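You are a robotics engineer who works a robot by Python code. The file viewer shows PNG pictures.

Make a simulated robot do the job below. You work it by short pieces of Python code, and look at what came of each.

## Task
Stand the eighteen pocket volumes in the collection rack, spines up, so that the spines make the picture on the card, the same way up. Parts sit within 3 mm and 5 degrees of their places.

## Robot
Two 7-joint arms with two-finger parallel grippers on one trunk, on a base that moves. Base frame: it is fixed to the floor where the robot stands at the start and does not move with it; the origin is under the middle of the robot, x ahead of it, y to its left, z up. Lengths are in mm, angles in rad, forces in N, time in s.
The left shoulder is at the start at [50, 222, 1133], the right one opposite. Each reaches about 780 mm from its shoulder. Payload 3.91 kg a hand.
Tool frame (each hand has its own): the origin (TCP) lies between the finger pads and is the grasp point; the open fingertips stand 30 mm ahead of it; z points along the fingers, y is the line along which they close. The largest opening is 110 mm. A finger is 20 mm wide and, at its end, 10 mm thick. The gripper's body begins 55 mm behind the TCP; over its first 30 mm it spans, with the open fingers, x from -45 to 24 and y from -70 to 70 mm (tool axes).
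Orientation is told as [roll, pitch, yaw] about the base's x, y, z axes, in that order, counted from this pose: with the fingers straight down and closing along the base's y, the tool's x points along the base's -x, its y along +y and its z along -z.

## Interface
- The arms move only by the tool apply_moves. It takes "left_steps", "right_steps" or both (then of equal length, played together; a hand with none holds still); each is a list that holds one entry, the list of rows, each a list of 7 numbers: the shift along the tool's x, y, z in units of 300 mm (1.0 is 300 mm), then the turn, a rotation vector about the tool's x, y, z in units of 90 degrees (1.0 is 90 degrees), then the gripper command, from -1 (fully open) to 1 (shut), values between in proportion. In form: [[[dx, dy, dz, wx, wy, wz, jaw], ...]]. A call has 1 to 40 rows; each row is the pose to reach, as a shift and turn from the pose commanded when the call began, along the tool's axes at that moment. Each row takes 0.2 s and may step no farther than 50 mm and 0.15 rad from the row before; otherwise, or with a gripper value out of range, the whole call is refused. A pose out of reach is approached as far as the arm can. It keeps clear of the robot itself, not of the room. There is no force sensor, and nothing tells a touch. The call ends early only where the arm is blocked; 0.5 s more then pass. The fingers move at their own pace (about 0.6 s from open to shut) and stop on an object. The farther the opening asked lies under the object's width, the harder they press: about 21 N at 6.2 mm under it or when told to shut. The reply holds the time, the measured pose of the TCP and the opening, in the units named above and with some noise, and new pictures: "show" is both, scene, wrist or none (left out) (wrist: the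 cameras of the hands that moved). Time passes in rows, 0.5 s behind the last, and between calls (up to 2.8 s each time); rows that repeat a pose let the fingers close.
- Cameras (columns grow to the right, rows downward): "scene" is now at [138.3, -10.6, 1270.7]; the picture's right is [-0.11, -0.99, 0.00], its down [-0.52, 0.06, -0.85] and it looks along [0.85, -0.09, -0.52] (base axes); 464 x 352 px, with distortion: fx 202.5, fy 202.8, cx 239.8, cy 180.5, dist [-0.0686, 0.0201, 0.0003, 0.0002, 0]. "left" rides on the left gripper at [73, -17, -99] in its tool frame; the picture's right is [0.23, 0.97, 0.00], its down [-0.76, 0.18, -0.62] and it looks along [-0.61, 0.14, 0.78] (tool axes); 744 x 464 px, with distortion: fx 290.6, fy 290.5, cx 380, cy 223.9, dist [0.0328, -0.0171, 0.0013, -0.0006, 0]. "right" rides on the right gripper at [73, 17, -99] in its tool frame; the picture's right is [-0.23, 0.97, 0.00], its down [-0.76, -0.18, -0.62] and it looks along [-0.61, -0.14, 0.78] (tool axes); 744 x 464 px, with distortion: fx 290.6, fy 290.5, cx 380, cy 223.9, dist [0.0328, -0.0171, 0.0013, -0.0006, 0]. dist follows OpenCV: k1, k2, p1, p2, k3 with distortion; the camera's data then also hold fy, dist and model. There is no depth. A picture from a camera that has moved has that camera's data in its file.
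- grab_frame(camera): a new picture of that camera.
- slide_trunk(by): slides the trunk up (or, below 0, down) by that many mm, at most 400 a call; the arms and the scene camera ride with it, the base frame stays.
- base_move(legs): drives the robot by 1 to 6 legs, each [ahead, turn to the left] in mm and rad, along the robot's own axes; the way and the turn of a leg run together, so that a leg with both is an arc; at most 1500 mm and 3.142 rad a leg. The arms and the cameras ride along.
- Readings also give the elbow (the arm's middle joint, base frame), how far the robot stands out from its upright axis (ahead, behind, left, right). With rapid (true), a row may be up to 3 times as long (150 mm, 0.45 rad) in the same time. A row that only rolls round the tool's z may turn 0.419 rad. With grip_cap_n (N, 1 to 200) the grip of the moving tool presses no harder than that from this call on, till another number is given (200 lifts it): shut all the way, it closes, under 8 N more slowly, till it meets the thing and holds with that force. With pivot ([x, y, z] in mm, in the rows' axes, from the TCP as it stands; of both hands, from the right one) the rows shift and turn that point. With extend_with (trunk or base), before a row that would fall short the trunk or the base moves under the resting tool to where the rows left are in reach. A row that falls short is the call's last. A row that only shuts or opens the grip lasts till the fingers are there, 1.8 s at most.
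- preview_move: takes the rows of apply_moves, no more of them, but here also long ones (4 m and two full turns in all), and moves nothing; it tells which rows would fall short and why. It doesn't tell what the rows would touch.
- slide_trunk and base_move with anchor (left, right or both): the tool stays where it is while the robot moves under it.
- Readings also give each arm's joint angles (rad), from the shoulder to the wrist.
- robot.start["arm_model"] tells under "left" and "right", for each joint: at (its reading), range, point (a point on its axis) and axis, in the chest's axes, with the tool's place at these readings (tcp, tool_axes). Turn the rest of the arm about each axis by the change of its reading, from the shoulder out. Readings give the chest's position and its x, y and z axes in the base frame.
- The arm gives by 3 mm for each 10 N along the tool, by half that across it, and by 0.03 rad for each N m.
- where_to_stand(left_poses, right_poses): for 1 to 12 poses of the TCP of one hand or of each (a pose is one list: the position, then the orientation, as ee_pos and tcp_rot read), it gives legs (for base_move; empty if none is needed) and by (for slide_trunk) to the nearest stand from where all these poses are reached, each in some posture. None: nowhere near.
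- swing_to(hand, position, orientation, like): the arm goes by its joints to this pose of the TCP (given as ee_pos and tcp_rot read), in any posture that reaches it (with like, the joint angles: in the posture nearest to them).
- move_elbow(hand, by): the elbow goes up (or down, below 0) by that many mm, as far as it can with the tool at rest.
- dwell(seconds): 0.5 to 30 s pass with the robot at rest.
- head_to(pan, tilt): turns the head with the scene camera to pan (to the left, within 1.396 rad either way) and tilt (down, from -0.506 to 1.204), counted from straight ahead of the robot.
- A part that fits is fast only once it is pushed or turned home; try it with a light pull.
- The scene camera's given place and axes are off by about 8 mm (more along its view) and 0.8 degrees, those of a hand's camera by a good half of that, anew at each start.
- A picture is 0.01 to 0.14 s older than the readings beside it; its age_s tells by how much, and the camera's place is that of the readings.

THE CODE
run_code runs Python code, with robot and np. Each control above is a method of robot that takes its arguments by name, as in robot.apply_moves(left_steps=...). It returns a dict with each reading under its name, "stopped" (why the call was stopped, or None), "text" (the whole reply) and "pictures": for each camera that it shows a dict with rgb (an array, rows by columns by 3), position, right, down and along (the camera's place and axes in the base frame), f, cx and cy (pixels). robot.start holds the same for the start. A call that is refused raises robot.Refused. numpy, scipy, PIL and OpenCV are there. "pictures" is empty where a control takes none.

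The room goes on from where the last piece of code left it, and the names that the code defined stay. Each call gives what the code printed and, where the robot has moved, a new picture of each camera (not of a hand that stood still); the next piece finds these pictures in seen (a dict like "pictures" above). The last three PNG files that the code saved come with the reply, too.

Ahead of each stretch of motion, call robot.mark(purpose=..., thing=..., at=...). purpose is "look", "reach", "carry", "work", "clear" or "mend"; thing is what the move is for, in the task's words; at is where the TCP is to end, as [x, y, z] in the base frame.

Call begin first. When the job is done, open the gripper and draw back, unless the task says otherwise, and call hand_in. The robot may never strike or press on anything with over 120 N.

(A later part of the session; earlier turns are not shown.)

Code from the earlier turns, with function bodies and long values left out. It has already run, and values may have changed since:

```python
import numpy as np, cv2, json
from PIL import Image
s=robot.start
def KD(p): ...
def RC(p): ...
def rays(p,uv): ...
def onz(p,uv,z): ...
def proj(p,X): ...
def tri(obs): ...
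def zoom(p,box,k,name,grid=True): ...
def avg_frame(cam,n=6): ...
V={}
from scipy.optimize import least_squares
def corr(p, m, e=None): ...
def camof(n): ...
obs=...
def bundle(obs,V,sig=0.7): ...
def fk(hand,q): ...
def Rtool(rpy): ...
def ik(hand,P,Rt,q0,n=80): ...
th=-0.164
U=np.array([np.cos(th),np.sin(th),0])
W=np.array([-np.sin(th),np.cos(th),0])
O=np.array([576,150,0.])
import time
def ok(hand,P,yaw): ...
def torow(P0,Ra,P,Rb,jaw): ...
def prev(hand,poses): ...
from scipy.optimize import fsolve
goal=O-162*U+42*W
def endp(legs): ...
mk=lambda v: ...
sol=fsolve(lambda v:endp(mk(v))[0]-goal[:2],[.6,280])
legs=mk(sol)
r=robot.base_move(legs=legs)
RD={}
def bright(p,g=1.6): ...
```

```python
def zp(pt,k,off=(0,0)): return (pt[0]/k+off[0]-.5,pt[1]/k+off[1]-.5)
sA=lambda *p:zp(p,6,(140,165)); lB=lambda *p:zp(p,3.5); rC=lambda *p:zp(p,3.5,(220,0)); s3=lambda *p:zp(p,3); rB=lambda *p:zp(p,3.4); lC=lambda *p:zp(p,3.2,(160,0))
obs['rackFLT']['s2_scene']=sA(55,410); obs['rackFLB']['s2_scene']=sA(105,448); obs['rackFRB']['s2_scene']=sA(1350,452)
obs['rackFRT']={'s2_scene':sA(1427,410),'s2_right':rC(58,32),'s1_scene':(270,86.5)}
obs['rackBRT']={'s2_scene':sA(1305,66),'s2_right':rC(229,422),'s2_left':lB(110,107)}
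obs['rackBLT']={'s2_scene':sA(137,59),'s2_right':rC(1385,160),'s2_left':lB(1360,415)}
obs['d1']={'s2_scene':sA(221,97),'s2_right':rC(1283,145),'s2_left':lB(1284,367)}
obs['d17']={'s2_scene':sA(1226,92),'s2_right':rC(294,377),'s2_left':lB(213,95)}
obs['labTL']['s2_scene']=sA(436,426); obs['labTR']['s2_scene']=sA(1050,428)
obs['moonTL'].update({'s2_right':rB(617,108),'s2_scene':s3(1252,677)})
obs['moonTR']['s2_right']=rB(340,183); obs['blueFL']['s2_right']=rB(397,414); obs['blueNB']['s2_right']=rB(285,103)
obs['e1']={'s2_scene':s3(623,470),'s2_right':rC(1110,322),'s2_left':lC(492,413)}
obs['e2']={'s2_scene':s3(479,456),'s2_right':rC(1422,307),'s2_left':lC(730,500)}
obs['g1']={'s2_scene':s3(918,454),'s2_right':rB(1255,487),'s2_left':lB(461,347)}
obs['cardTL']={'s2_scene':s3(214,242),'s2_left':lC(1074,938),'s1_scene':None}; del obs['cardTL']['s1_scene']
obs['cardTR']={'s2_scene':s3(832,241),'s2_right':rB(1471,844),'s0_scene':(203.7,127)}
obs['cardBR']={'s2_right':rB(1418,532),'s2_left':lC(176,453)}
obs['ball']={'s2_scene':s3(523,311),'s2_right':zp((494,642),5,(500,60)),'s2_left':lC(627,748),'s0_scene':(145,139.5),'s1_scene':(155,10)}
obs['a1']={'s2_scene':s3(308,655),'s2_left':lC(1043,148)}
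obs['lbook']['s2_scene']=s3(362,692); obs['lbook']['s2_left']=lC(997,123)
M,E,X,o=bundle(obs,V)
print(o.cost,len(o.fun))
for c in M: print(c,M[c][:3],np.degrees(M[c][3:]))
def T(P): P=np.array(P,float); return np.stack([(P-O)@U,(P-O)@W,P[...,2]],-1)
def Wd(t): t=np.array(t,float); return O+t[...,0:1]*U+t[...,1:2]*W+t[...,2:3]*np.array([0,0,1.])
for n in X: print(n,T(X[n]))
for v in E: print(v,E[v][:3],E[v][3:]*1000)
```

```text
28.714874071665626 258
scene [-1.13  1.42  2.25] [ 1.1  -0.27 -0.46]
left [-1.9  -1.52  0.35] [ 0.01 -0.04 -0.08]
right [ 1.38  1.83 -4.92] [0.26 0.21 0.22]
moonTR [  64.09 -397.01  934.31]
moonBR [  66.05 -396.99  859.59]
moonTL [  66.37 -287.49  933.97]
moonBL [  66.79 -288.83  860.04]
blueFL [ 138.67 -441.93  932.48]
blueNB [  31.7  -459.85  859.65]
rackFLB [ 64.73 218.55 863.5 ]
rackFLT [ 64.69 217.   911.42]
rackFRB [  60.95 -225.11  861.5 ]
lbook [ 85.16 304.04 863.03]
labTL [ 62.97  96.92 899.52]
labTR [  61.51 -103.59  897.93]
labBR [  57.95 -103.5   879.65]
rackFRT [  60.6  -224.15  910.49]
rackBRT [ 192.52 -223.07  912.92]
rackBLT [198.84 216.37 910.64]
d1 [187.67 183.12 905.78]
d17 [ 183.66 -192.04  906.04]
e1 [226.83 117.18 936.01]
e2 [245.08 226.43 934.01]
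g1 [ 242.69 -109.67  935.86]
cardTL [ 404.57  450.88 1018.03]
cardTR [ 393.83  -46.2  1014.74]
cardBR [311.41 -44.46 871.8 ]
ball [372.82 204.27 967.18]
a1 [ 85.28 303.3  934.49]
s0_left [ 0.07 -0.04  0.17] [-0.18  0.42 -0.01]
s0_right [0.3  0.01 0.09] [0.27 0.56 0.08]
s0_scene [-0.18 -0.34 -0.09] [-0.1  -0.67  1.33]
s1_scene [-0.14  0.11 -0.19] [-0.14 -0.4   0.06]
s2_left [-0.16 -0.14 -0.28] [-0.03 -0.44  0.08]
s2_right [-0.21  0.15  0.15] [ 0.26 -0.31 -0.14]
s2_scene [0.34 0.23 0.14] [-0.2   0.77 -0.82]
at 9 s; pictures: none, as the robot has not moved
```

```python
from scipy.ndimage import map_coordinates, gaussian_filter
from PIL import ImageDraw
CV={v:corr(V[v],M[camof(v)],E[v]) for v in E}
rA=lambda *p:zp(p,5,(500,60))
ini={16:('s2_right',rB(362,216),rB(634,142)),8:('s2_right',rB(378,424),rB(107,143)),17:('s2_right',rB(352,580),rB(517,474)),2:('s2_right',rB(915,657),rB(740,453)),
10:('s2_right',rB(671,590),rB(780,760)),3:('s2_right',rB(465,708),rB(693,808)),1:('s2_right',rB(1266,507),rB(1068,625)),9:('s2_right',rB(1316,666),rB(1392,818)),11:('s2_right',rB(1070,818),rB(1271,818)),
13:('s2_left',lC(76,407),lC(343,458)),5:('s2_left',lC(488,435),lC(722,520)),6:('s2_left',lC(952,291),lC(1017,522)),12:('s2_left',lC(1032,180),lC(1296,254)),4:('s2_left',lC(1359,531),lC(1114,548)),14:('s2_left',lC(1155,667),lC(972,600)),
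7:('s2_scene',s3(1050,377),s3(1162,364)),15:('s2_scene',s3(1200,310),s3(1093,275)),18:('s2_right',rA(775,800),rA(1140,745))}
BK={}
for n,(v,a,b) in sorted(ini.items()):
    t=T(onz(CV[v],[a,b],934)); d=t[0]-t[1]; BK[n]=np.array([*t.mean(0)[:2],np.arctan2(d[1],d[0])]); print(n,BK[n][:2],round(np.degrees(BK[n][2])),round(np.linalg.norm(d)))
G=dict(z0=862.,L=108.,T=20.,H=72.,ru=129.,rv=-3.8,rp=-0.011,ra=220.5,rb=66.5,rw=10.,rh=49.,pitch=23.45,dh=44.,dt=2.)
def box_pts(c,psi,hx,hy,z0,z1):
    e1=np.array([np.cos(psi),np.sin(psi),0]); e2=np.array([-np.sin(psi),np.cos(psi),0]); c=np.array([c[0],c[1],0.])
    return np.array([c+sx*hx*e1+sy*hy*e2+[0,0,z] for z in(z1,z0) for sx,sy in((1,1),(1,-1),(-1,-1),(-1,1))])
def book_edges(b,g,zb=None):
    z=g['z0'] if zb is None else zb
    P=box_pts(b[:2],b[2],g['L']/2,g['T']/2,z,z+g['H'])
    return [(P[0],P[1],'e'),(P[1],P[2],'e'),(P[2],P[3],'e'),(P[3],P[0],'e'),(P[5],P[6],'b'),(P[7],P[4],'b')]+[(P[i],P[i+4],'v') for i in range(4)]
def rk(g,du,dv,z):
    c,s_=np.cos(g['rp']),np.sin(g['rp']); return np.array([g['ru']+c*du-s_*dv,g['rv']+s_*du+c*dv,z])
def rack_edges(g):
    a,b,w,z=g['ra'],g['rb'],g['rw'],g['z0']+g['rh']; Es=[]
    for s_ in(1,-1):
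        Es+=[(rk(g,s_*(b-w),-(a-w),z),rk(g,s_*(b-w),a-w,z),'e'),(rk(g,-(b-w),s_*(a-w),z),rk(g,b-w,s_*(a-w),z),'e'),(rk(g,s_*b,-a,z),rk(g,s_*b,a,z),'e'),(rk(g,-b,s_*a,z),rk(g,b,s_*a,z),'e')]
    for i in range(17):
        v=(8-i)*g['pitch']; Es.append((rk(g,-(b-w)+3,v,g['z0']+g['dh']),rk(g,b-w-3,v,g['z0']+g['dh']),'r'))
    return Es
def draw(q,edges,box,k,name,g=1.3):
    im=Image.fromarray(bright(q,g)).crop(box).resize((int((box[2]-box[0])*k),int((box[3]-box[1])*k)),Image.BICUBIC); d=ImageDraw.Draw(im)
    for A,B,t in edges:
        Pw=Wd(A+np.linspace(0,1,7)[:,None]*(B-A))
        if ((Pw-q['position'])@q['along']).min()<20: continue
        uv=(proj(q,Pw)+.5-box[:2])*k
        d.line([tuple(x) for x in uv],fill='lime' if t!='r' else 'cyan')
    im.save(name)
ed=rack_edges(G)+[e for n in BK for e in book_edges(BK[n],G)[:4]]
draw(CV['s2_right'],ed,(0,0,744,300),2,'a.png'); draw(CV['s2_left'],ed,(0,0,744,300),2,'b.png')
```

```text
1 [ 272.02 -160.44] 109 111
2 [ 236.99 -302.95] 13 111
3 [ 311.72 -485.49] -140 109
4 [209.98 461.92] 108 111
5 [246.42 170.96] -98 110
6 [181.11 324.63] -142 110
7 [ 338.52 -290.63] 100 109
8 [  86.52 -459.67] 9 109
9 [391.27 -94.26] -169 108
10 [ 283.77 -384.69] 177 101
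11 [ 417.55 -202.53] -103 110
12 [ 95.62 359.17] -90 110
13 [265.15   1.02] -89 109
14 [276.5  409.63] 81 109
15 [ 448.33 -369.86] -120 101
16 [  75.65 -342.87] -91 110
17 [ 184.25 -464.42] -76 110
18 [488.93 390.73] -90 112
at 9 s; pictures: a.png, b.png
```

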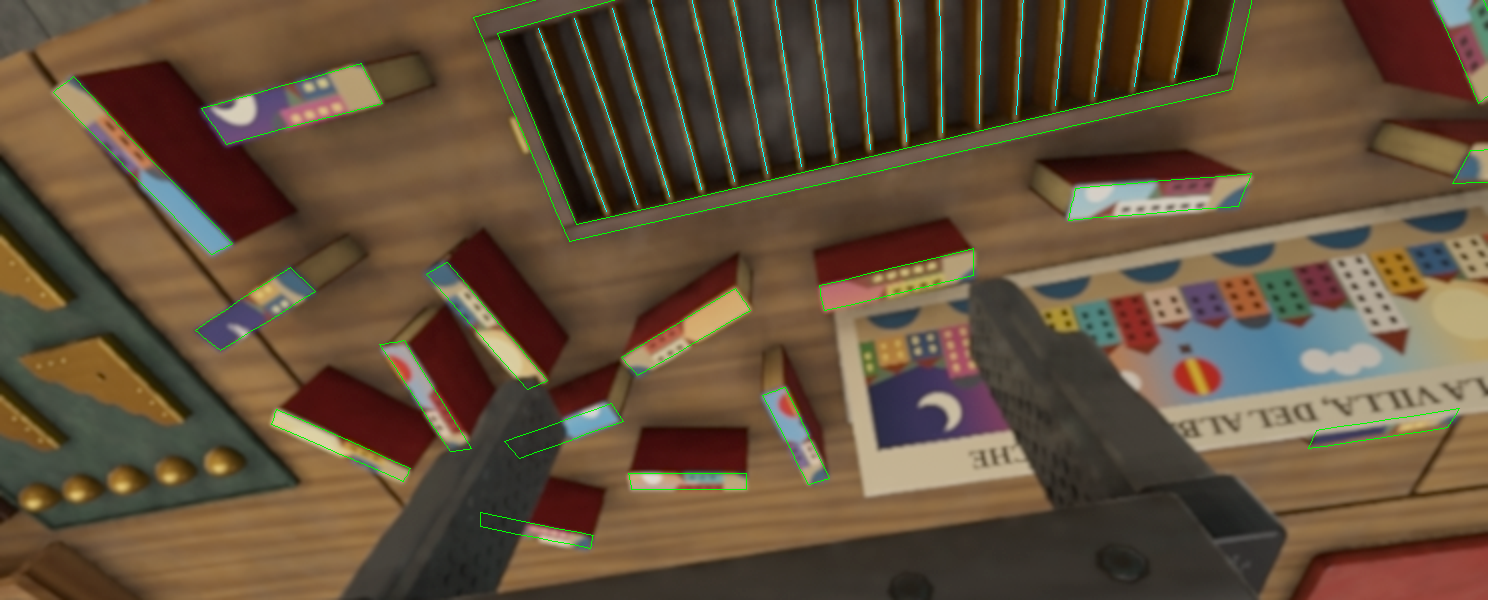

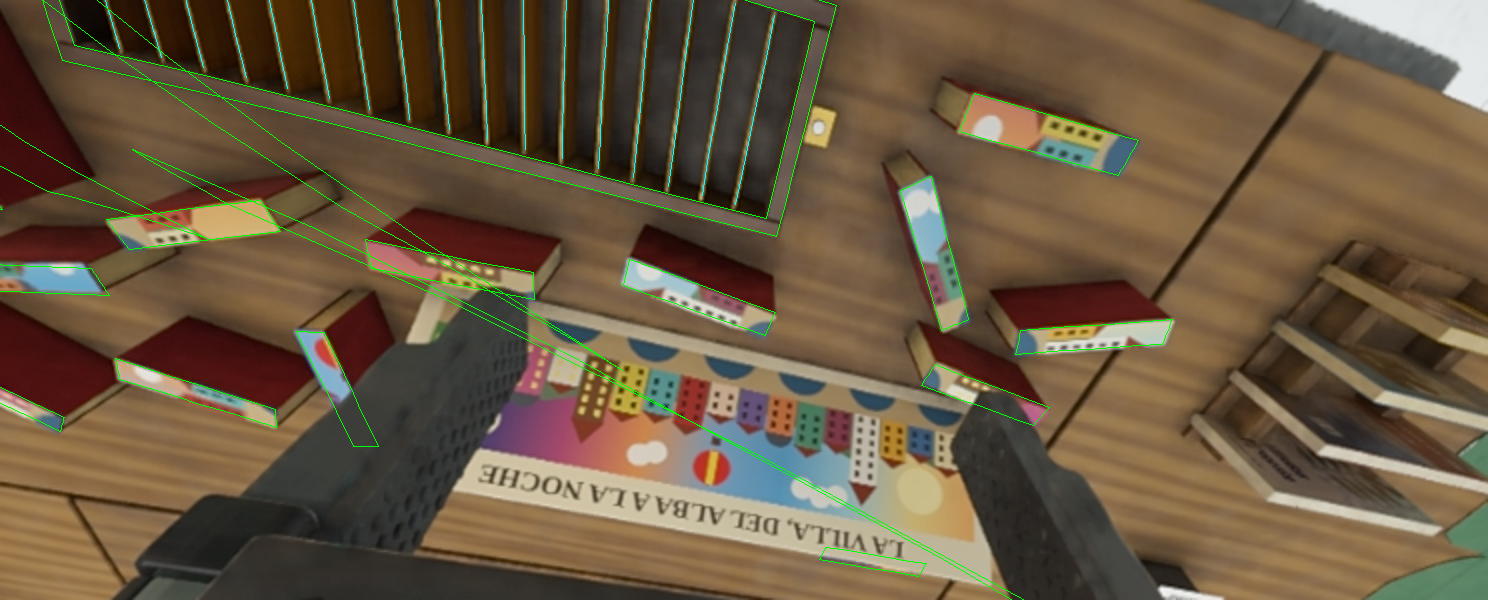

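```python
NOM={'left':dict(position=np.array([73,-17,-99.]),along=np.array([-.6059,.1411,.7829])),'right':dict(position=np.array([73,17,-99.]),along=np.array([-.6059,-.1411,.7829]))}
for h in NOM:
    acc=[]
    for v,rd in(('s0',s),('s2',RD['s2'])):
        p=V[v+'_'+h]; Rt=Rtool(rd[h+'_tcp_rot']); acc.append(np.r_[Rt.T@(p['position']-np.array(rd[h+'_ee_pos'])),(RC(p)@Rt).ravel()])
    with np.printoptions(precision=4): print(h,np.array(acc))
    P_=NOM[h]['position']; al=-P_/np.linalg.norm(P_)
    with np.printoptions(precision=4): print(al)
zoom(bright(V['s2_left'],2),(0,120,744,464),2,'a.png')
zoom(bright(V['s0_scene'],1.5),(230,0,464,200),5,'b.png')
```

```text
Traceback (most recent call last):
  File "code18", line 6, in <module>
    p=V[v+'_'+h]; Rt=Rtool(rd[h+'_tcp_rot']); acc.append(np.r_[Rt.T@(p['position']-np.array(rd[h+'_ee_pos'])),(RC(p)@Rt).ravel()])
                           ~~^^^^^^^^^^^^^^
KeyError: 'left_tcp_rot'
at 9 s; pictures: none, as the robot has not moved
```

```python
print(RD['s2'].keys())
import re
def parse(t):
    d={}
    for l in t.splitlines():
        if ': ' in l:
            k,v=l.split(': ',1)
            try: d[k]=np.array(json.loads(v),float)
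            except Exception: pass
    return d
RD['s2']=dict(r); RD['s0']=s
print(robot.grab_frame(camera='left')['text'])
for h in NOM:
    acc=[]
    for v in('s0','s2'):
        rd=RD[v]; p=V[v+'_'+h]; Rt=Rtool(rd[h+'_tcp_rot']); acc.append(np.r_[Rt.T@(p['position']-np.array(rd[h+'_ee_pos'])),(RC(p)@Rt).ravel()])
    with np.printoptions(precision=4): print(h,np.array(acc))
zoom(bright(V['s2_left'],2),(0,120,744,464),2,'a.png')
zoom(bright(V['s0_scene'],1.5),(230,0,464,200),5,'b.png')
```

```text
dict_keys(['stopped', 'text', 'taken', 'pictures'])
taken
left [[ 72.9027 -17.     -98.746    0.2278   0.9737   0.0003  -0.7638   0.1789  -0.6201  -0.6039   0.141    0.7845]
 [ 73.9641 -16.1575 -99.574    0.2271   0.9739  -0.0007  -0.7618   0.1772  -0.6231  -0.6067   0.142    0.7822]]
right [[ 75.417   18.4233 -98.6063  -0.2262   0.9741   0.0006  -0.7602  -0.1761  -0.6253  -0.609   -0.1419   0.7804]
 [ 73.8621  15.6787 -99.0844  -0.2238   0.9746   0.0005  -0.7619  -0.1747  -0.6236  -0.6077  -0.14     0.7817]]
at 9 s; pictures: a.png, b.png
```

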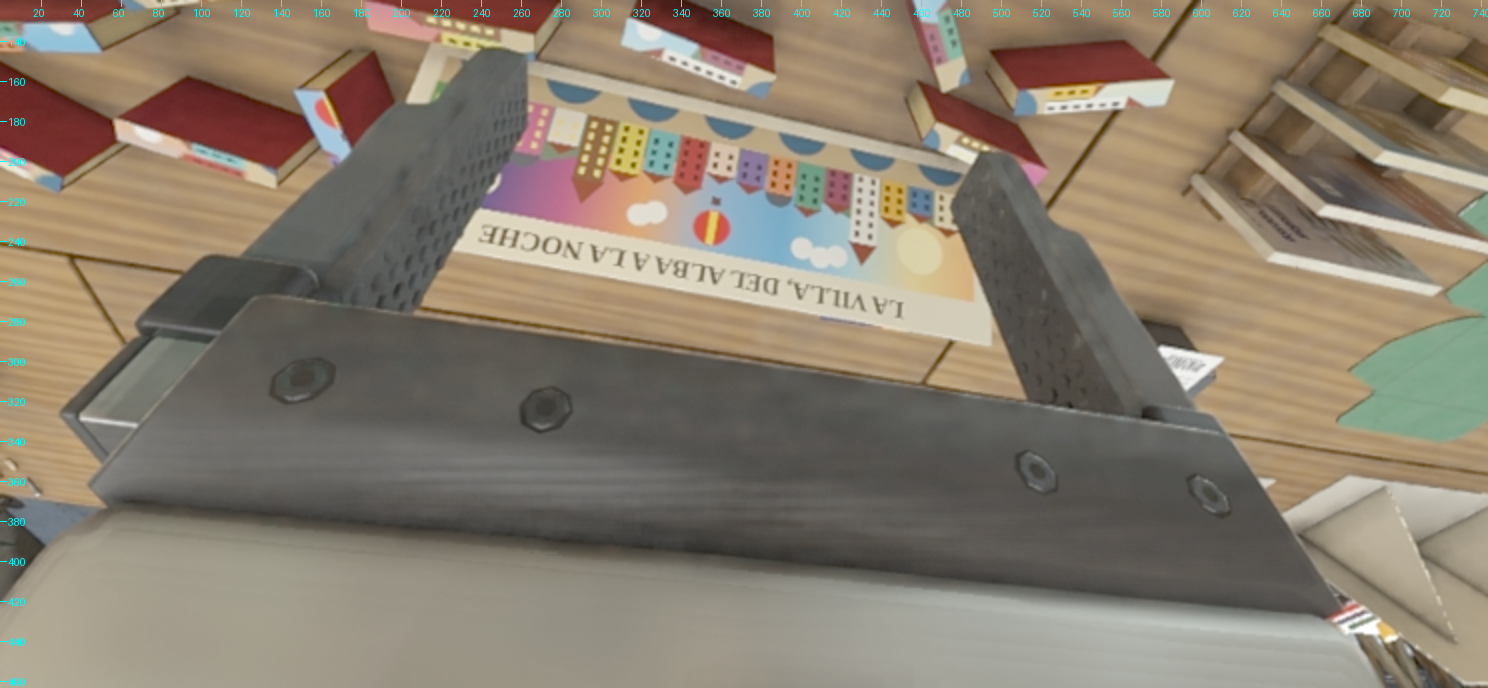

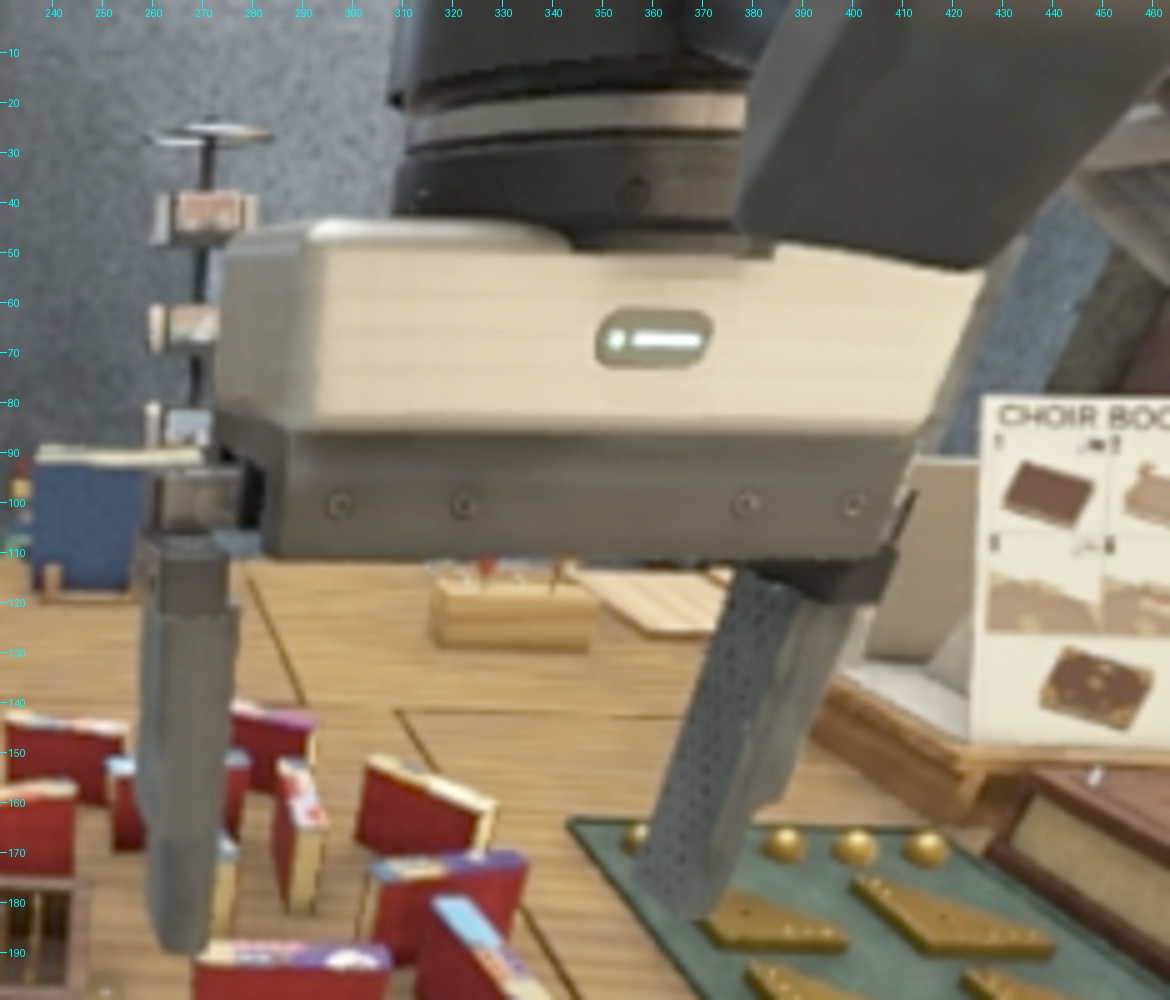

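```python
def nomcam(h):
    sg=-1 if h=='left' else 1
    al=np.array([-.607,-.1412*sg,.782]); rt=np.array([-.2266*sg,.974,0]); al/=np.linalg.norm(al); rt-=al*(rt@al); rt/=np.linalg.norm(rt)
    p=dict(V['s2_'+h]); p.update(position=np.array([73.4,17.*sg,-99.]),along=al,right=rt,down=np.cross(al,rt)); return p
def onx(p,uv,x):
    d=rays(p,uv); o_=p['position']; return o_+d*((x-o_[0])/d[:,0])[:,None]
qL=corr(nomcam('left'),M['left']); qR=corr(nomcam('right'),M['right'])
l2=lambda *p:zp(p,2,(0,120))
print('rail',onx(qL,[l2(255,296),l2(1230,435),l2(90,485),l2(1335,615)],22))
print('finger',onx(qL,[l2(490,48),l2(520,55),l2(395,105),l2(985,153),l2(1008,155),l2(1085,238),l2(1060,230)],10))
def tocam(q,rd,h):
    Rt=Rtool(rd[h+'_tcp_rot']); p=dict(q); p['position']=Rt.T@(q['position']-np.array(rd[h+'_ee_pos']))
    for k in('right','down','along'): p[k]=Rt.T@q[k]
    return p
qs=tocam(CV['s0_scene'],s,'right'); b5=lambda *p:zp(p,5,(230,0))
print('rail R',onx(qs,[b5(275,557),b5(890,560),b5(290,430),b5(915,435)],22), onx(qs,[b5(320,245),b5(985,268)],24))
print('cam',onx(qs,[b5(740,230),b5(970,270)],80))
zoom(bright(V['s2_left'],2),(170,125,290,245),8,'a.png')
zoom(bright(V['s0_left'],2.2),(170,125,290,245),8,'b.png')
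zoom(bright(V['s0_right'],2.2),(460,125,580,245),8,'c.png')
```

```text
rail [[ 22.   -56.99 -58.42]
 [ 22.    51.99 -58.6 ]
 [ 22.   -56.73 -76.84]
 [ 22.    50.09 -77.76]]
finger [[ 10.   -64.52  23.68]
 [ 10.   -58.17  23.35]
 [ 10.   -70.8   -4.59]
 [ 10.    52.24  22.43]
 [ 10.    58.85  23.8 ]
 [ 10.    65.72  -5.5 ]
 [ 10.    60.5   -4.31]]
rail R [[ 22.    49.75 -56.46]
 [ 22.   -64.89 -54.5 ]
 [ 22.    49.44 -75.45]
 [ 22.   -59.87 -75.15]] [[ 24.    48.49 -99.73]
 [ 24.   -58.33 -99.04]]
cam [[  80.     27.2  -100.3 ]
 [  80.      0.83  -97.54]]
at 9 s; pictures: a.png, b.png, c.png
```

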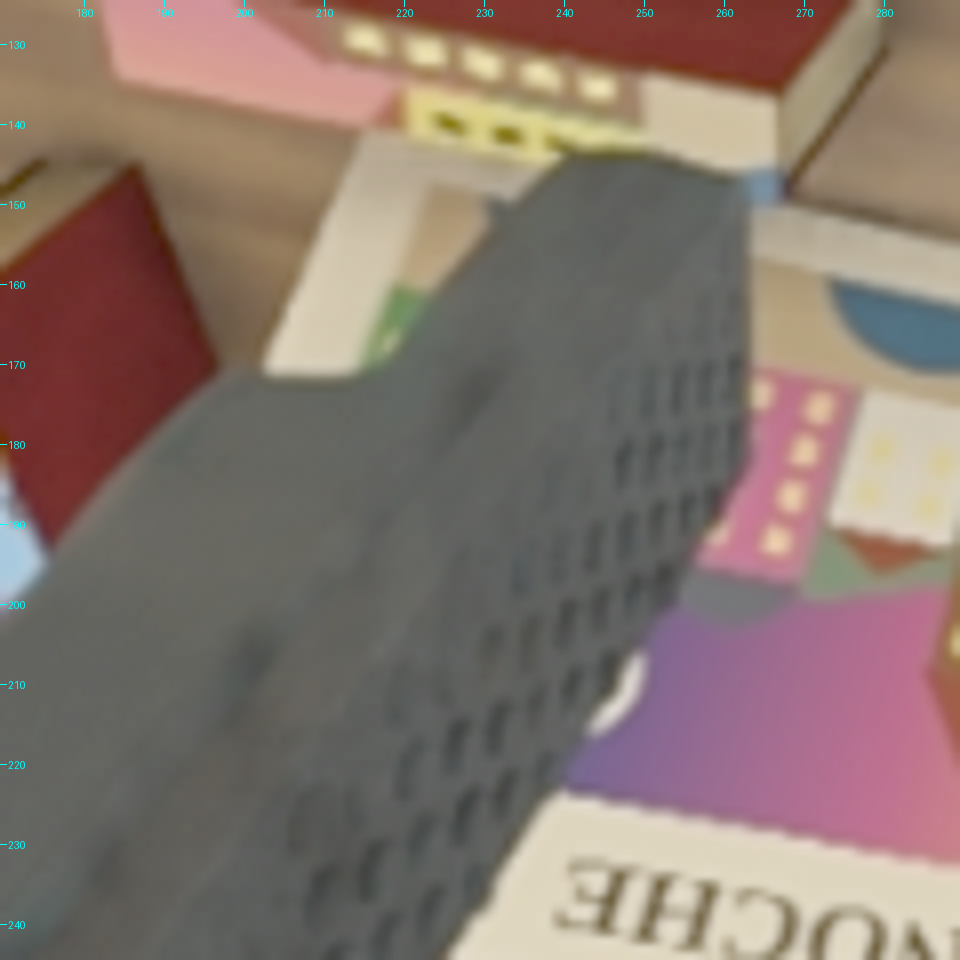

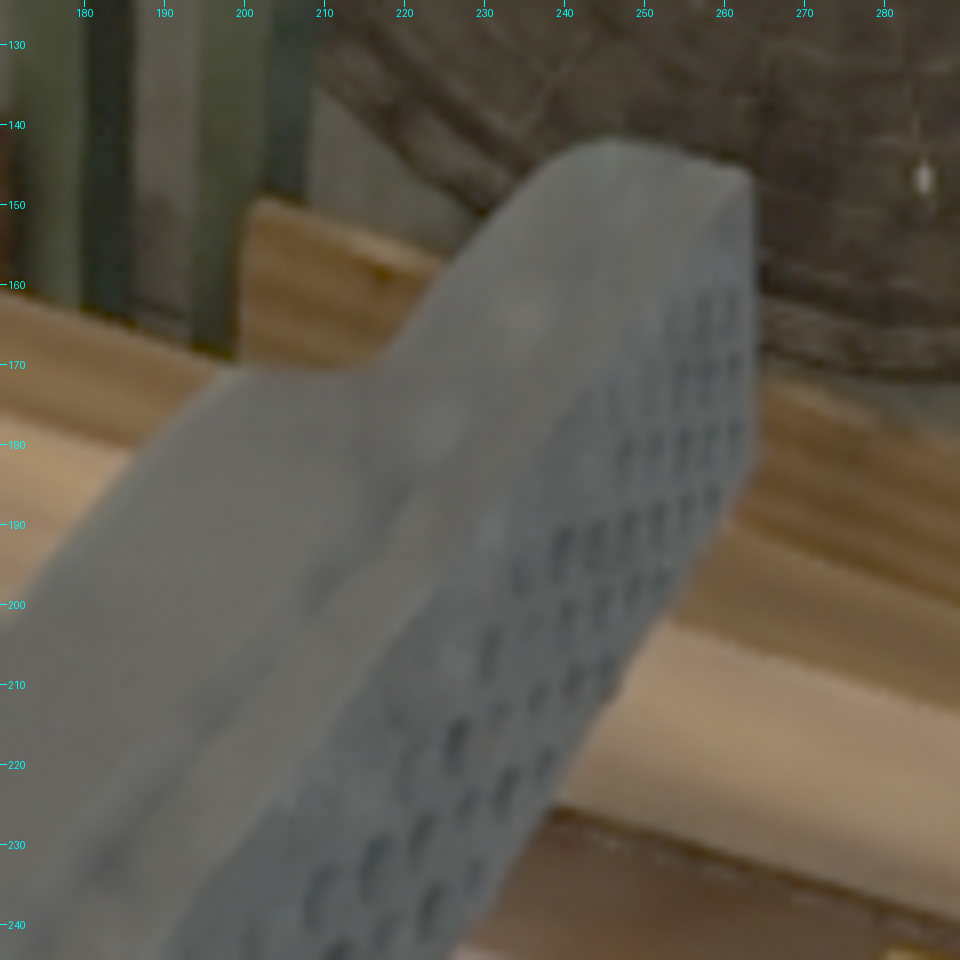

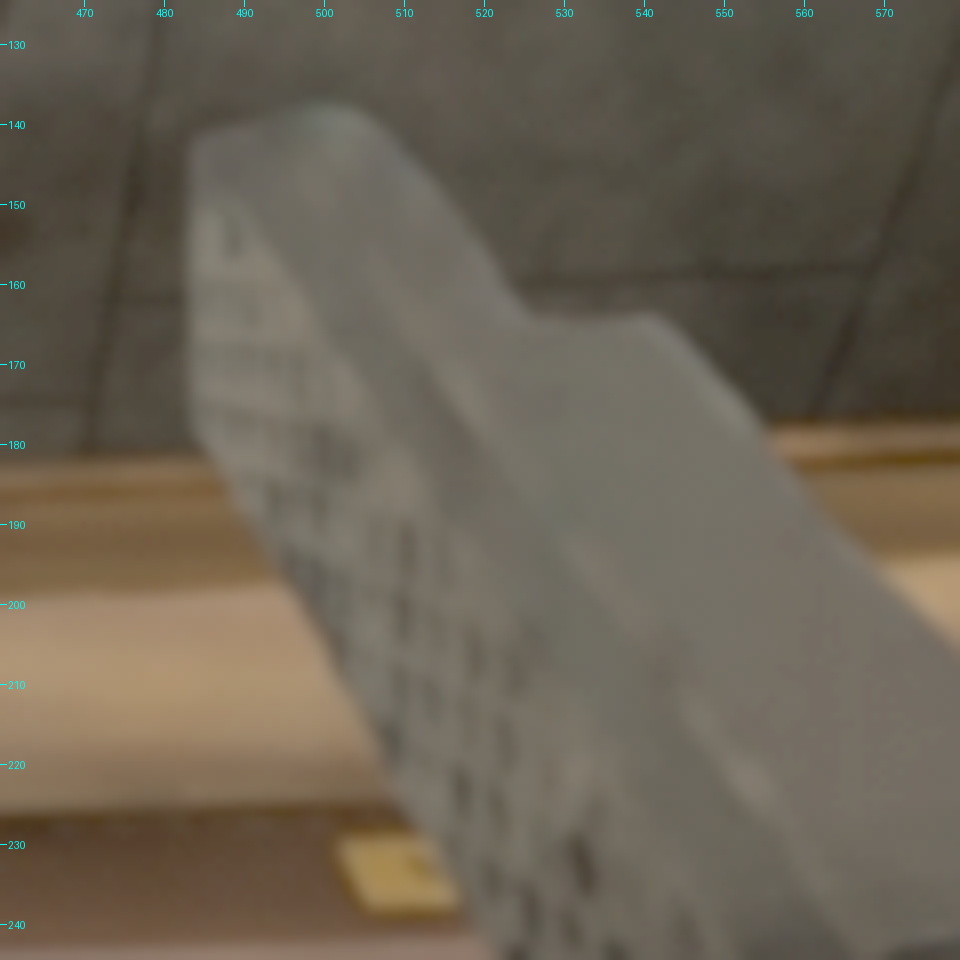

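```python
def nomcam(h):
    sg=-1 if h=='left' else 1
    pos=np.array([73.05,17.*sg,-99.]); al=np.array([0,0,-5.])-pos; al/=np.linalg.norm(al)
    rt=np.array([-17.*sg,73.05,0]); rt/=np.linalg.norm(rt)
    p={k:v for k,v in V['s2_'+h].items() if k!='rgb'}; p.update(position=pos,along=al,right=rt,down=np.cross(al,rt)); return p
NC={h:nomcam(h) for h in('left','right')}
from PIL import ImageDraw
def fzoom(h,view,sy,name):
    q=corr(NC[h],M[h]); pts=proj(q,[[10,55*sy,30],[-10,55*sy,30],[10,55*sy,-20],[-10,55*sy,-20],[10,65*sy,30]]); print(h,sy,pts.round(1).tolist())
    c=pts[:2].mean(0).astype(int); box=(int(c[0]-35),int(c[1]-35),int(c[0]+35),int(c[1]+45))
    zoom(bright(V[view],2.2),box,8,name); return Image.open(name)
ims=[fzoom('left','s0_left',1,'t.png').copy(),fzoom('left','s2_left',1,'t.png').copy(),fzoom('right','s0_right',-1,'t.png').copy(),fzoom('right','s2_right',-1,'t.png').copy()]
fzoom('left','s0_left',-1,'t.png'); fzoom('right','s0_right',1,'t.png')
import os; os.remove('t.png')
Image.fromarray(np.hstack([np.array(i) for i in ims[:2]])).save('a.png'); Image.fromarray(np.hstack([np.array(i) for i in ims[2:]])).save('b.png')
```

```text
left 1 [[492.8, 188.2], [476.0, 218.4], [533.6, 258.4], [507.4, 291.4], [510.8, 191.9]]
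left 1 [[492.8, 188.2], [476.0, 218.4], [533.6, 258.4], [507.4, 291.4], [510.8, 191.9]]
right -1 [[273.0, 181.5], [288.9, 211.2], [235.7, 246.6], [260.0, 279.2], [255.5, 185.1]]
right -1 [[273.0, 181.5], [288.9, 211.2], [235.7, 246.6], [260.0, 279.2], [255.5, 185.1]]
left -1 [[271.4, 141.5], [271.5, 179.0], [226.2, 204.0], [231.3, 248.2], [248.4, 136.6]]
right 1 [[486.8, 136.5], [486.8, 173.1], [528.1, 194.3], [523.7, 237.3], [508.9, 131.7]]
at 9 s; pictures: a.png, b.png
```

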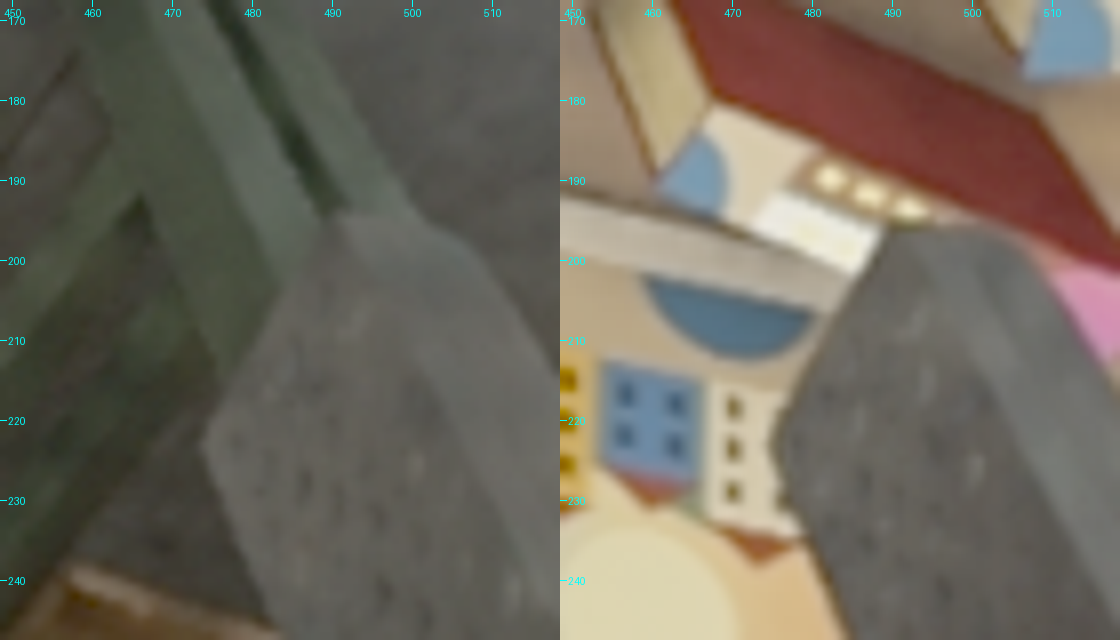

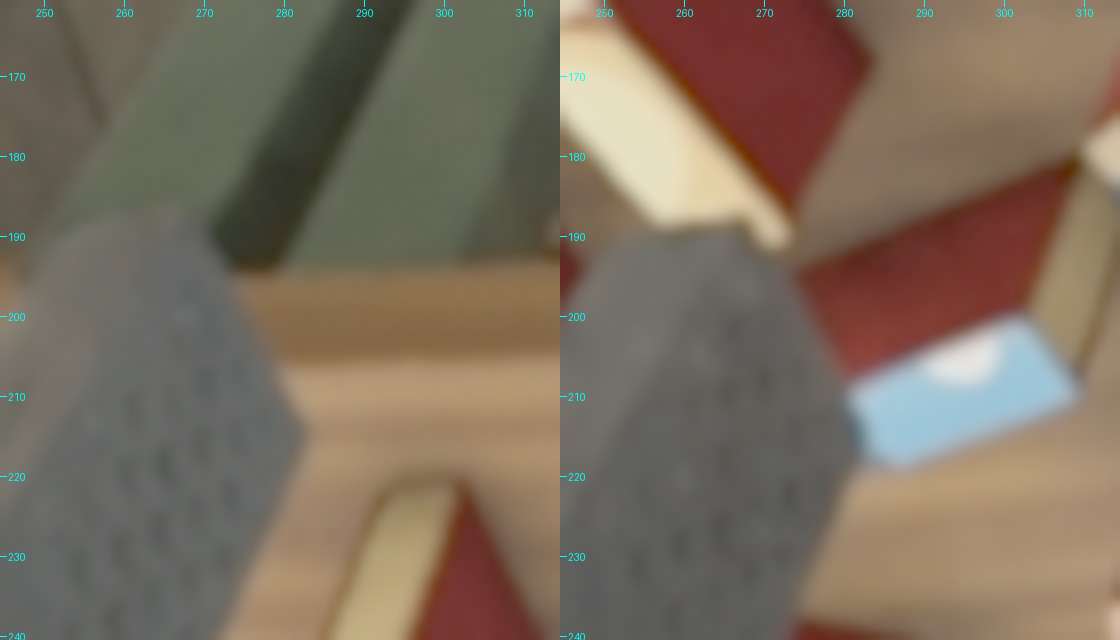

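```python
src=r'''
FPTS={'left':[((1,-1),(263.7,145.7)),((-1,-1),(263.7,182.5)),((1,1),(489.5,194.5)),((-1,1),(474.3,222.5))],
      'right':[((1,1),(483.3,141.5)),((-1,1),(483.3,178)),((1,-1),(269,187.5)),((-1,-1),(283,215))]}
def gmask(h,width):
    m=np.zeros((464,744),np.uint8); q=corr(NC[h],M[h])
    poly=np.array([(25,330),(120,262),(616,328),(680,420),(744,420),(744,464),(0,464),(0,375)]) if h=='left' else np.array([(110,385),(150,300),(590,238),(655,320),(744,420),(744,464),(30,464)])
    cv2.fillPoly(m,[poly.astype(np.int32)],1)
    for sy in(1,-1):
        for (y1,z0,z1,hx) in((11,0,29.5,10.5),(17,-48,4,11),(22,-62,-44,15)):
            P=[[sx*hx,sy*(width/2+dy),z] for sx in(1,-1) for dy in(-.5,y1) for z in(z0,z1)]
            cv2.fillConvexPoly(m,cv2.convexHull(proj(q,P).astype(np.int32)),1)
    return cv2.dilate(m,np.ones((9,9),np.uint8))
def hitbox(o,P,c,psi,hx,hy,z0,z1,eps=.6):
    cs,sn=np.cos(psi),np.sin(psi); Rm=np.array([[cs,sn,0],[-sn,cs,0],[0,0,1.]]); cc=np.array([c[0],c[1],(z0+z1)/2]); hs=np.array([hx,hy,(z1-z0)/2])-eps
    a=Rm@(o-cc); d=(P-o)@Rm.T; d[np.abs(d)<1e-9]=1e-9
    t1=(-hs-a)/d; t2=(hs-a)/d; tn=np.minimum(t1,t2).max(1); tf=np.maximum(t1,t2).min(1)
    return (tn<tf)&(tn<1)&(tf>0)
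CARD=[np.array([311.4,-46,870.]),np.array([393.8,-46.2,1014.7]),np.array([404.6,451,1017.]),np.array([322,451,870.])]
def hitcard(o,P):
    A=CARD[0]; e1=CARD[3]-A; e2=CARD[1]-A; n=np.cross(e1,e2); d=P-o; t=((A-o)@n)/(d@n); Xh=o+d*t[:,None]-A
    a=Xh@e1/(e1@e1); b=Xh@e2/(e2@e2); return (t>0)&(t<1)&(a>-.01)&(a<1.01)&(b>-.03)&(b<1.03)
def occl(o,P,g,books,own=None,extra=()):
    oc=hitcard(o,P)
    for n,(b,zb) in books.items():
        oc|=hitbox(o,P,b[:2],b[2],g['L']/2,g['T']/2,zb,zb+g['H'],.5 if n==own else -1.5)
    a,b,w=g['ra'],g['rb'],g['rw']
    for du,dv,hx,hy in((b-w/2,0,w/2,a),(-b+w/2,0,w/2,a),(0,a-w/2,b,w/2),(0,-a+w/2,b,w/2)):
        oc|=hitbox(o,P,rk(g,du,dv,0)[:2],g['rp'],hx,hy,g['z0'],g['z0']+g['rh'],.5 if own=='rack' else -1.)
    for f in extra: oc|=f(o,P)
    return oc
def lin(p):
    if 'lin' not in p: p['lin']=((p['rgb']/255.)**1.6).astype(np.float32)
    return p['lin']
def measure(q,img,mask,A,B,kind,vis,w=3.,step=3.,ends=2.5):
    # A,B in world; returns t, uv, normal, weight
    if min((A-q['position'])@q['along'],(B-q['position'])@q['along'])<25: return None
    c=(np.array([A,B])-q['position'])@RC(q).T
    if (np.hypot(c[:,0],c[:,1])/c[:,2]).max()>2.2: return None
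    e=proj(q,[A,B]); Lp=np.linalg.norm(e[1]-e[0])
    if Lp<2*ends+1: return None
    n=int(min(40,max(2,(Lp-2*ends)/step))); t=np.linspace(ends/Lp,1-ends/Lp,n); P=A+t[:,None]*(B-A)
    uv=proj(q,P); d=proj(q,P+(B-A)*1e-3)-uv; d/=np.linalg.norm(d,axis=1)[:,None]; nr=np.c_[-d[:,1],d[:,0]]
    Hh,Ww=img.shape[:2]; k=(uv[:,0]>5)&(uv[:,0]<Ww-6)&(uv[:,1]>5)&(uv[:,1]<Hh-6)
    if not k.any(): return None
    if mask is not None: k[k]&=mask[uv[k,1].astype(int),uv[k,0].astype(int)]==0
    k&=vis(P)
    if not k.any(): return None
    t,uv,nr,d=t[k],uv[k],nr[k],d[k]; ss=np.arange(-w-1.5,w+1.51,.25); pr=0
    for a in(-1,0,1):
        S=uv[:,None]+ss[None,:,None]*nr[:,None]+a*d[:,None]
        pr=pr+cv2.remap(img,S[...,0].astype(np.float32),S[...,1].astype(np.float32),cv2.INTER_CUBIC,borderMode=cv2.BORDER_REPLICATE)/3
    if kind=='r':
        y=pr[...,:2].mean(-1); sc_=y[:,6:-6]-.5*(y[:,:-12]+y[:,12:]); s2=ss[6:-6]
    else:
        gr=np.linalg.norm(pr[:,6:]-pr[:,:-6],axis=-1); sc_=gr[:,3:-3]; s2=ss[6:-6]
    i=np.argmax(sc_*np.exp(-.5*(s2/(1.3*w))**2),1); r_=np.arange(len(i))
    for _ in range(3):
        i=np.clip(i,1,len(s2)-2); i=i+(sc_[r_,i+1]>sc_[r_,i])*1-(sc_[r_,i-1]>sc_[r_,i])*1
    good=(i>0)&(i<len(s2)-1); i=np.clip(i,1,len(s2)-2)
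    y0,y1,y2=sc_[r_,i-1],sc_[r_,i],sc_[r_,i+1]; off=s2[i]+.25*np.clip(.5*(y0-y2)/(y0-2*y1+y2-1e-9),-1,1)
    good&=y1>.02
    if not good.any(): return None
    return t[good],(uv+off[:,None]*nr)[good],nr[good],np.clip(y1[good]/.08,.3,1)
'''
exec(src)
VIEWS={}  # name -> dict(books={n:zb}, mask)
def smask(v):
    m=np.zeros((352,464),np.uint8)
    for poly in {'s2_scene':[],'s1_scene':[[(112,0),(147,0),(153,45),(146,57),(132,57)],[(298,0),(323,0),(315,46),(293,46)]],'s0_scene':[[(0,40),(118,100),(136,200),(128,216),(110,216),(82,135),(0,135)],[(254,90),(281,90),(274,193),(256,193)]]}[v]:
        cv2.fillPoly(m,[np.array(poly,np.int32)],1)
    return m
for v in E: VIEWS[v]=dict(books=list(range(1,19)),mask=smask(v) if camof(v)=='scene' else gmask(camof(v),110))
GK=['z0','L','T','H','ru','rv','rp','ra','rb','rw','rh','pitch','dh']; G['fz']=29.; G['fx']=10.; GK+=['fz','fx']
def bigfit(views,iters=3,ws=(3,2,1.5)):
    global M,E,G,BK
    cams=['scene','left','right']; SC=np.array([1,1,1,.001,.001,.001]); gs=np.array([.01 if k=='rp' else 1 for k in GK])
    for it in range(iters):
        Ms={}
        for v in views:
            q=corr(V[v],M[camof(v)],E[v]); img=lin(V[v]); o_=T(q['position']); bks={n:(BK[n],G['z0']) for n in VIEWS[v]['books']}; Ls=[]
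            for own in ['rack']+list(bks):
                if own=='rack' and VIEWS[v].get('norack'): continue
                Es=rack_edges(G) if own=='rack' else book_edges(BK[own],G)
                for j,(A,B,kd) in enumerate(Es):
                    if kd=='b' or (own==18 and v[:2] in('s0','s1')): continue
                    if kd=='r' and v[:2] in('s0','s1'): continue
                    m=measure(q,img,VIEWS[v]['mask'],Wd(A),Wd(B),kd,lambda P:~occl(o_,T(P),G,bks,own),ws[it],4)
                    if m is not None: Ls.append((own,j,m[0],m[1],m[2],m[3]*(.4 if kd=='v' else 1)*(.5 if v[:2] in('s0','s1') else 1)))
            Ms[v]=Ls
        ids={('rack',j):j for j in range(25)}
        for n in range(1,19):
            for j in range(10): ids[(n,j)]=25+(n-1)*10+j
        pk={v:(np.concatenate([[ids[(a,j)]]*len(t) for a,j,t,*_ in Ms[v]]),)+tuple(np.concatenate([m[i] for m in Ms[v]]) for i in(2,3,4,5)) for v in views}
        B0_=np.array([BK[n] for n in range(1,19)])
        def un(x):
            M_={c:x[6*i:6*i+6]*SC for i,c in enumerate(cams)}; k=18
            E_={v:x[k+6*i:k+6*i+6]*SC for i,v in enumerate(views)}; k+=6*len(views)
            g=dict(G); g.update(zip(GK,x[k:k+len(GK)]*gs)); k+=len(GK)
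            return M_,E_,g,x[k:].reshape(18,3)*[1,1,.01]
        def f(x):
            M_,E_,g,b=un(x); Es=rack_edges(g)+[e for n in range(18) for e in book_edges(b[n],g)]
            A=Wd(np.array([e[0] for e in Es])); B=Wd(np.array([e[1] for e in Es])); r=[]
            for v in views:
                i,t,uv,nr,w=pk[v]; q=corr(V[v],M_[camof(v)],E_[v])
                d=((proj(q,A[i]+t[:,None]*(B[i]-A[i]))-uv)*nr).sum(1)
                d=np.sign(d)*np.sqrt(np.log1p((d/.5)**2))*.5
                r.append(d*w/.8); r.append(E_[v]/[.7,.7,.7,.0012,.0012,.0012])
            for h in('left','right'):
                q=corr(NC[h],M_[h]); r.append(((proj(q,[[a*g['fx'],b_*54.9,g['fz']] for (a,b_),_ in FPTS[h]])-[u for _,u in FPTS[h]])/1.).ravel())
            r+=[M_['scene']/[5,5,8,.01,.01,.01],M_['left']/[3,3,4.5,.006,.006,.006],M_['right']/[3,3,4.5,.006,.006,.006],[(g['fz']-29)/2,(g['fx']-10)/1],((b-B0_)/[10,10,.1]).ravel()]
            return np.concatenate(r)
        x0=np.r_[np.concatenate([M[c]/SC for c in cams]),np.concatenate([E[v]/SC for v in views]),np.array([G[k] for k in GK])/gs,(B0_/[1,1,.01]).ravel()]
        o=least_squares(f,x0,max_nfev=12,diff_step=None); M,E_,G,b=un(o.x); E.update(E_); BK={n+1:b[n] for n in range(18)}
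        print(it,round(o.cost,1),len(o.fun))
    for c in M: print(c,M[c][:3],np.degrees(M[c][3:]))
    print({k:round(float(v),3) for k,v in G.items()})
    for v in views: print(v,E[v][:3],E[v][3:]*1000)
    return o
t0=time.time(); o=bigfit(list(E)); print(time.time()-t0)
for n in BK: print(n,BK[n][:2],round(np.degrees(BK[n][2]),1))
```

```text
0 341.2 3929
Traceback (most recent call last):
  File "code22", line 120, in <module>
    t0=time.time(); o=bigfit(list(E)); print(time.time()-t0)
                      ~~~~~~^^^^^^^^^
  File "code22", line 94, in bigfit
    pk={v:(np.concatenate([[ids[(a,j)]]*len(t) for a,j,t,*_ in Ms[v]]),)+tuple(np.concatenate([m[i] for m in Ms[v]]) for i in(2,3,4,5)) for v in views}
           ~~~~~~~~~~~~~~^^^^^^^^^^^^^^^^^^^^^^^^^^^^^^^^^^^^^^^^^^^^^
ValueError: need at least one array to concatenate
at 9 s; pictures: none, as the robot has not moved
```

```python
for c in M: print(c,M[c][:3],np.degrees(M[c][3:]))
print({k:round(float(v),3) for k,v in G.items()})
for v in E: print(v,E[v][:3],E[v][3:]*1000)
for n in BK: print(n,BK[n][:2],round(np.degrees(BK[n][2]),1))
```

```text
scene [-5.17  3.93  3.38] [ 0.9  -0.53 -0.38]
left [ 0.93 -2.7   1.84] [0.01 0.1  0.05]
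right [ 3.86  0.61 -5.03] [0.23 0.33 0.24]
{'z0': 1980.038, 'L': 109.55, 'T': 20.724, 'H': -1046.172, 'ru': 129.539, 'rv': -2.493, 'rp': -0.011, 'ra': 221.17, 'rb': 66.816, 'rw': 9.694, 'rh': -1072.287, 'pitch': 23.409, 'dh': -1074.987, 'dt': 2.0, 'fz': 27.608, 'fx': 9.507}
s0_left [ 0.11 -0.06  0.21] [0.14 0.4  0.1 ]
s0_right [ 0.05 -0.12  0.08] [0.24 0.18 0.19]
s0_scene [-0.15 -0.1  -0.17] [ 0.14 -0.38  0.19]
s1_scene [-0.03 -0.1  -0.16] [ 0.13 -0.34  0.07]
s2_left [-0.2   0.02 -0.22] [-0.15 -0.33  0.09]
s2_right [-0.01  0.01  0.1 ] [ 0.2  -0.06 -0.09]
s2_scene [0.23 0.28 0.19] [-0.23  0.53 -0.01]
1 [ 271.69 -158.55] 109.9
2 [ 235.9  -302.27] 13.2
3 [ 311.92 -485.19] -141.3
4 [209.2  462.51] 107.9
5 [246.24 172.24] -99.5
6 [180.66 326.09] -141.5
7 [ 337.95 -293.03] 101.5
8 [  85.72 -458.63] 9.1
9 [390.76 -92.9 ] -169.5
10 [ 286.61 -382.42] 178.6
11 [ 417.74 -201.4 ] -103.0
12 [ 95.34 359.95] -90.2
13 [265.93   2.97] -89.1
14 [275.79 410.74] 78.6
15 [ 450.31 -371.41] -119.6
16 [  75.09 -341.34] -90.8
17 [ 183.85 -463.91] -76.2
18 [481.41 391.65] -92.0
at 9 s; pictures: none, as the robot has not moved
```

```python
dz=G['z0']-862; G['z0']=862.; G['H']+=dz; G['rh']+=dz; G['dh']+=dz
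bsrc=r'''
def bigfit(views,iters=3,ws=(3,2,1.5),quiet=False):
    global M,E,G,BK
    cams=['scene','left','right']; SC=np.array([1,1,1,.001,.001,.001]); gs=np.array([.01 if k=='rp' else 1 for k in GK])
    for it in range(iters):
        Ms={}
        for v in views:
            q=corr(V[v],M[camof(v)],E[v]); img=lin(V[v]); o_=T(q['position']); bks={n:(BK[n],G['z0']) for n in VIEWS[v]['books']}; Ls=[]
            for own in ['rack']+list(bks):
                if own=='rack' and VIEWS[v].get('norack'): continue
                if own in VIEWS[v].get('skip',()): continue
                Es=rack_edges(G) if own=='rack' else book_edges(BK[own],G)
                for j,(A,B,kd) in enumerate(Es):
                    if (own==18 and v[:2] in('s0','s1')) or (kd=='r' and v[:2] in('s0','s1')): continue
                    m=measure(q,img,VIEWS[v]['mask'],Wd(A),Wd(B),kd,lambda P:~occl(o_,T(P),G,bks,own,VIEWS[v].get('extra',())),ws[it],4)
                    if m is not None: Ls.append((own,j,m[0],m[1],m[2],m[3]*(.4 if kd in'vb' else 1)*(.5 if v[:2] in('s0','s1') else 1)))
            Ms[v]=Ls
        ids={('rack',j):j for j in range(25)}
        for n in range(1,19):
            for j in range(10): ids[(n,j)]=25+(n-1)*10+j
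        pk={v:(np.concatenate([[ids[(a,j)]]*len(t) for a,j,t,*_ in Ms[v]]),)+tuple(np.concatenate([m[i] for m in Ms[v]]) for i in(2,3,4,5)) for v in views}
        B0_=np.array([BK[n] for n in range(1,19)])
        def un(x):
            M_={c:x[6*i:6*i+6]*SC for i,c in enumerate(cams)}; k=18
            E_={v:x[k+6*i:k+6*i+6]*SC for i,v in enumerate(views)}; k+=6*len(views)
            g=dict(G); g.update(zip(GK,x[k:k+len(GK)]*gs)); k+=len(GK)
            return M_,E_,g,x[k:].reshape(18,3)*[1,1,.01]
        def f(x):
            M_,E_,g,b=un(x); Es=rack_edges(g)+[e for n in range(18) for e in book_edges(b[n],g)]
            A=Wd(np.array([e[0] for e in Es])); B=Wd(np.array([e[1] for e in Es])); r=[]
            for v in views:
                i,t,uv,nr,w=pk[v]; q=corr(V[v],M_[camof(v)],E_[v])
                d=((proj(q,A[i]+t[:,None]*(B[i]-A[i]))-uv)*nr).sum(1)
                d=np.sign(d)*np.sqrt(np.log1p((d/.5)**2))*.5
                r.append(d*w/.8); r.append(E_[v]/[.7,.7,.7,.0012,.0012,.0012])
            for h in('left','right'):
                q=corr(NC[h],M_[h]); r.append(((proj(q,[[a*g['fx'],b_*54.9,g['fz']] for (a,b_),_ in FPTS[h]])-[u for _,u in FPTS[h]])/1.).ravel())
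            r+=[M_['scene']/[5,5,8,.01,.01,.01],M_['left']/[3,3,4.5,.006,.006,.006],M_['right']/[3,3,4.5,.006,.006,.006],[(g['fz']-29)/2,(g['fx']-10)/1,(g['H']-72)/3],((b-B0_)/[10,10,.1]).ravel()]
            return np.concatenate(r)
        x0=np.r_[np.concatenate([M[c]/SC for c in cams]),np.concatenate([E[v]/SC for v in views]),np.array([G[k] for k in GK])/gs,(B0_/[1,1,.01]).ravel()]
        o=least_squares(f,x0,max_nfev=10); M,E_,G,b=un(o.x); E.update(E_); BK={n+1:b[n] for n in range(18)}
        print(it,round(o.cost,1),len(o.fun))
    sd=np.sqrt(np.diag(np.linalg.inv(o.jac.T@o.jac)))
    for i,c in enumerate(cams): print(c,M[c][:3],np.degrees(M[c][3:]),'sd',sd[6*i:6*i+3],np.degrees(sd[6*i+3:6*i+6]/1000))
    print({k:round(float(v),4 if k=='rp' else 2) for k,v in G.items()})
    print('sd',dict(zip(GK,sd[18+6*len(views):].round(2).tolist())))
    if not quiet:
        for v in views: print(v,E[v][:3],E[v][3:]*1000)
    return o
'''
exec(bsrc)
t0=time.time(); o=bigfit(list(E)); print(time.time()-t0)
for n in BK: print(n,BK[n][:2],round(np.degrees(BK[n][2]),1))
CV={v:corr(V[v],M[camof(v)],E[v]) for v in E}
ed=rack_edges(G)+[e for n in BK for e in book_edges(BK[n],G)]
draw(CV['s2_left'],rack_edges(G)+[e for n in (4,5,6,12,13,14) for e in book_edges(BK[n],G)],(300,0,600,220),5,'a.png')
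print(T(onz(CV['s2_scene'],[(5,266.5),(240,270.5),(455,269)],G['z0'])))
```

```text
0 161.3 4436
1 132.0 4464
2 109.2 4398
scene [-5.5   3.25  3.47] [ 0.99 -0.56 -0.36] sd [0.95 1.3  1.42] [0.09 0.08 0.08]
left [ 0.97 -2.85  2.02] [0.02 0.11 0.08] sd [0.35 0.96 1.22] [0.12 0.09 0.09]
right [ 3.86  0.56 -4.87] [0.21 0.32 0.25] sd [0.35 0.97 1.23] [0.12 0.08 0.09]
{'z0': 859.38, 'L': 109.52, 'T': 20.76, 'H': 74.46, 'ru': 129.39, 'rv': -2.52, 'rp': -0.0112, 'ra': 221.01, 'rb': 66.76, 'rw': 9.69, 'rh': 48.49, 'pitch': 23.4, 'dh': 45.73, 'dt': 2.0, 'fz': 27.81, 'fx': 9.51}
sd {'z0': 1.77, 'L': 0.32, 'T': 0.11, 'H': 0.54, 'ru': 0.75, 'rv': 0.52, 'rp': 0.17, 'ra': 0.41, 'rb': 0.19, 'rw': 0.16, 'rh': 0.67, 'pitch': 0.04, 'dh': 0.74, 'fz': 1.45, 'fx': 0.2}
s0_left [ 0.17 -0.05  0.22] [0.06 0.48 0.08]
s0_right [ 0.14 -0.12  0.07] [0.26 0.17 0.13]
s0_scene [-0.12 -0.04 -0.14] [ 0.09 -0.37  0.05]
s1_scene [-0.06 -0.06 -0.04] [ 0.13 -0.01  0.12]
s2_left [-0.34  0.05 -0.32] [-0.08 -0.45  0.08]
s2_right [-0.01  0.03  0.15] [ 0.19 -0.04 -0.06]
s2_scene [0.22 0.19 0.06] [-0.17  0.15  0.05]
32.80225682258606
1 [ 271.52 -158.44] 109.9
2 [ 235.66 -302.21] 13.4
3 [ 312.09 -485.16] -141.6
4 [208.97 461.89] 108.0
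5 [246.07 172.27] -99.5
6 [180.35 325.83] -141.4
7 [ 337.82 -293.21] 101.3
8 [  85.67 -458.59] 9.2
9 [390.43 -92.81] -169.3
10 [ 286.46 -382.13] 178.6
11 [ 417.53 -201.19] -102.9
12 [ 95.18 359.62] -90.2
13 [265.74   2.91] -89.2
14 [275.22 410.88] 78.9
15 [ 449.73 -371.02] -120.5
16 [  75.03 -341.27] -90.8
17 [ 183.85 -463.73] -76.2
18 [482.2  388.74] -89.1
[[   7.84  525.39  859.38]
 [   4.17   44.76  859.38]
 [  -3.95 -395.56  859.38]]
at 9 s; pictures: a.png
```

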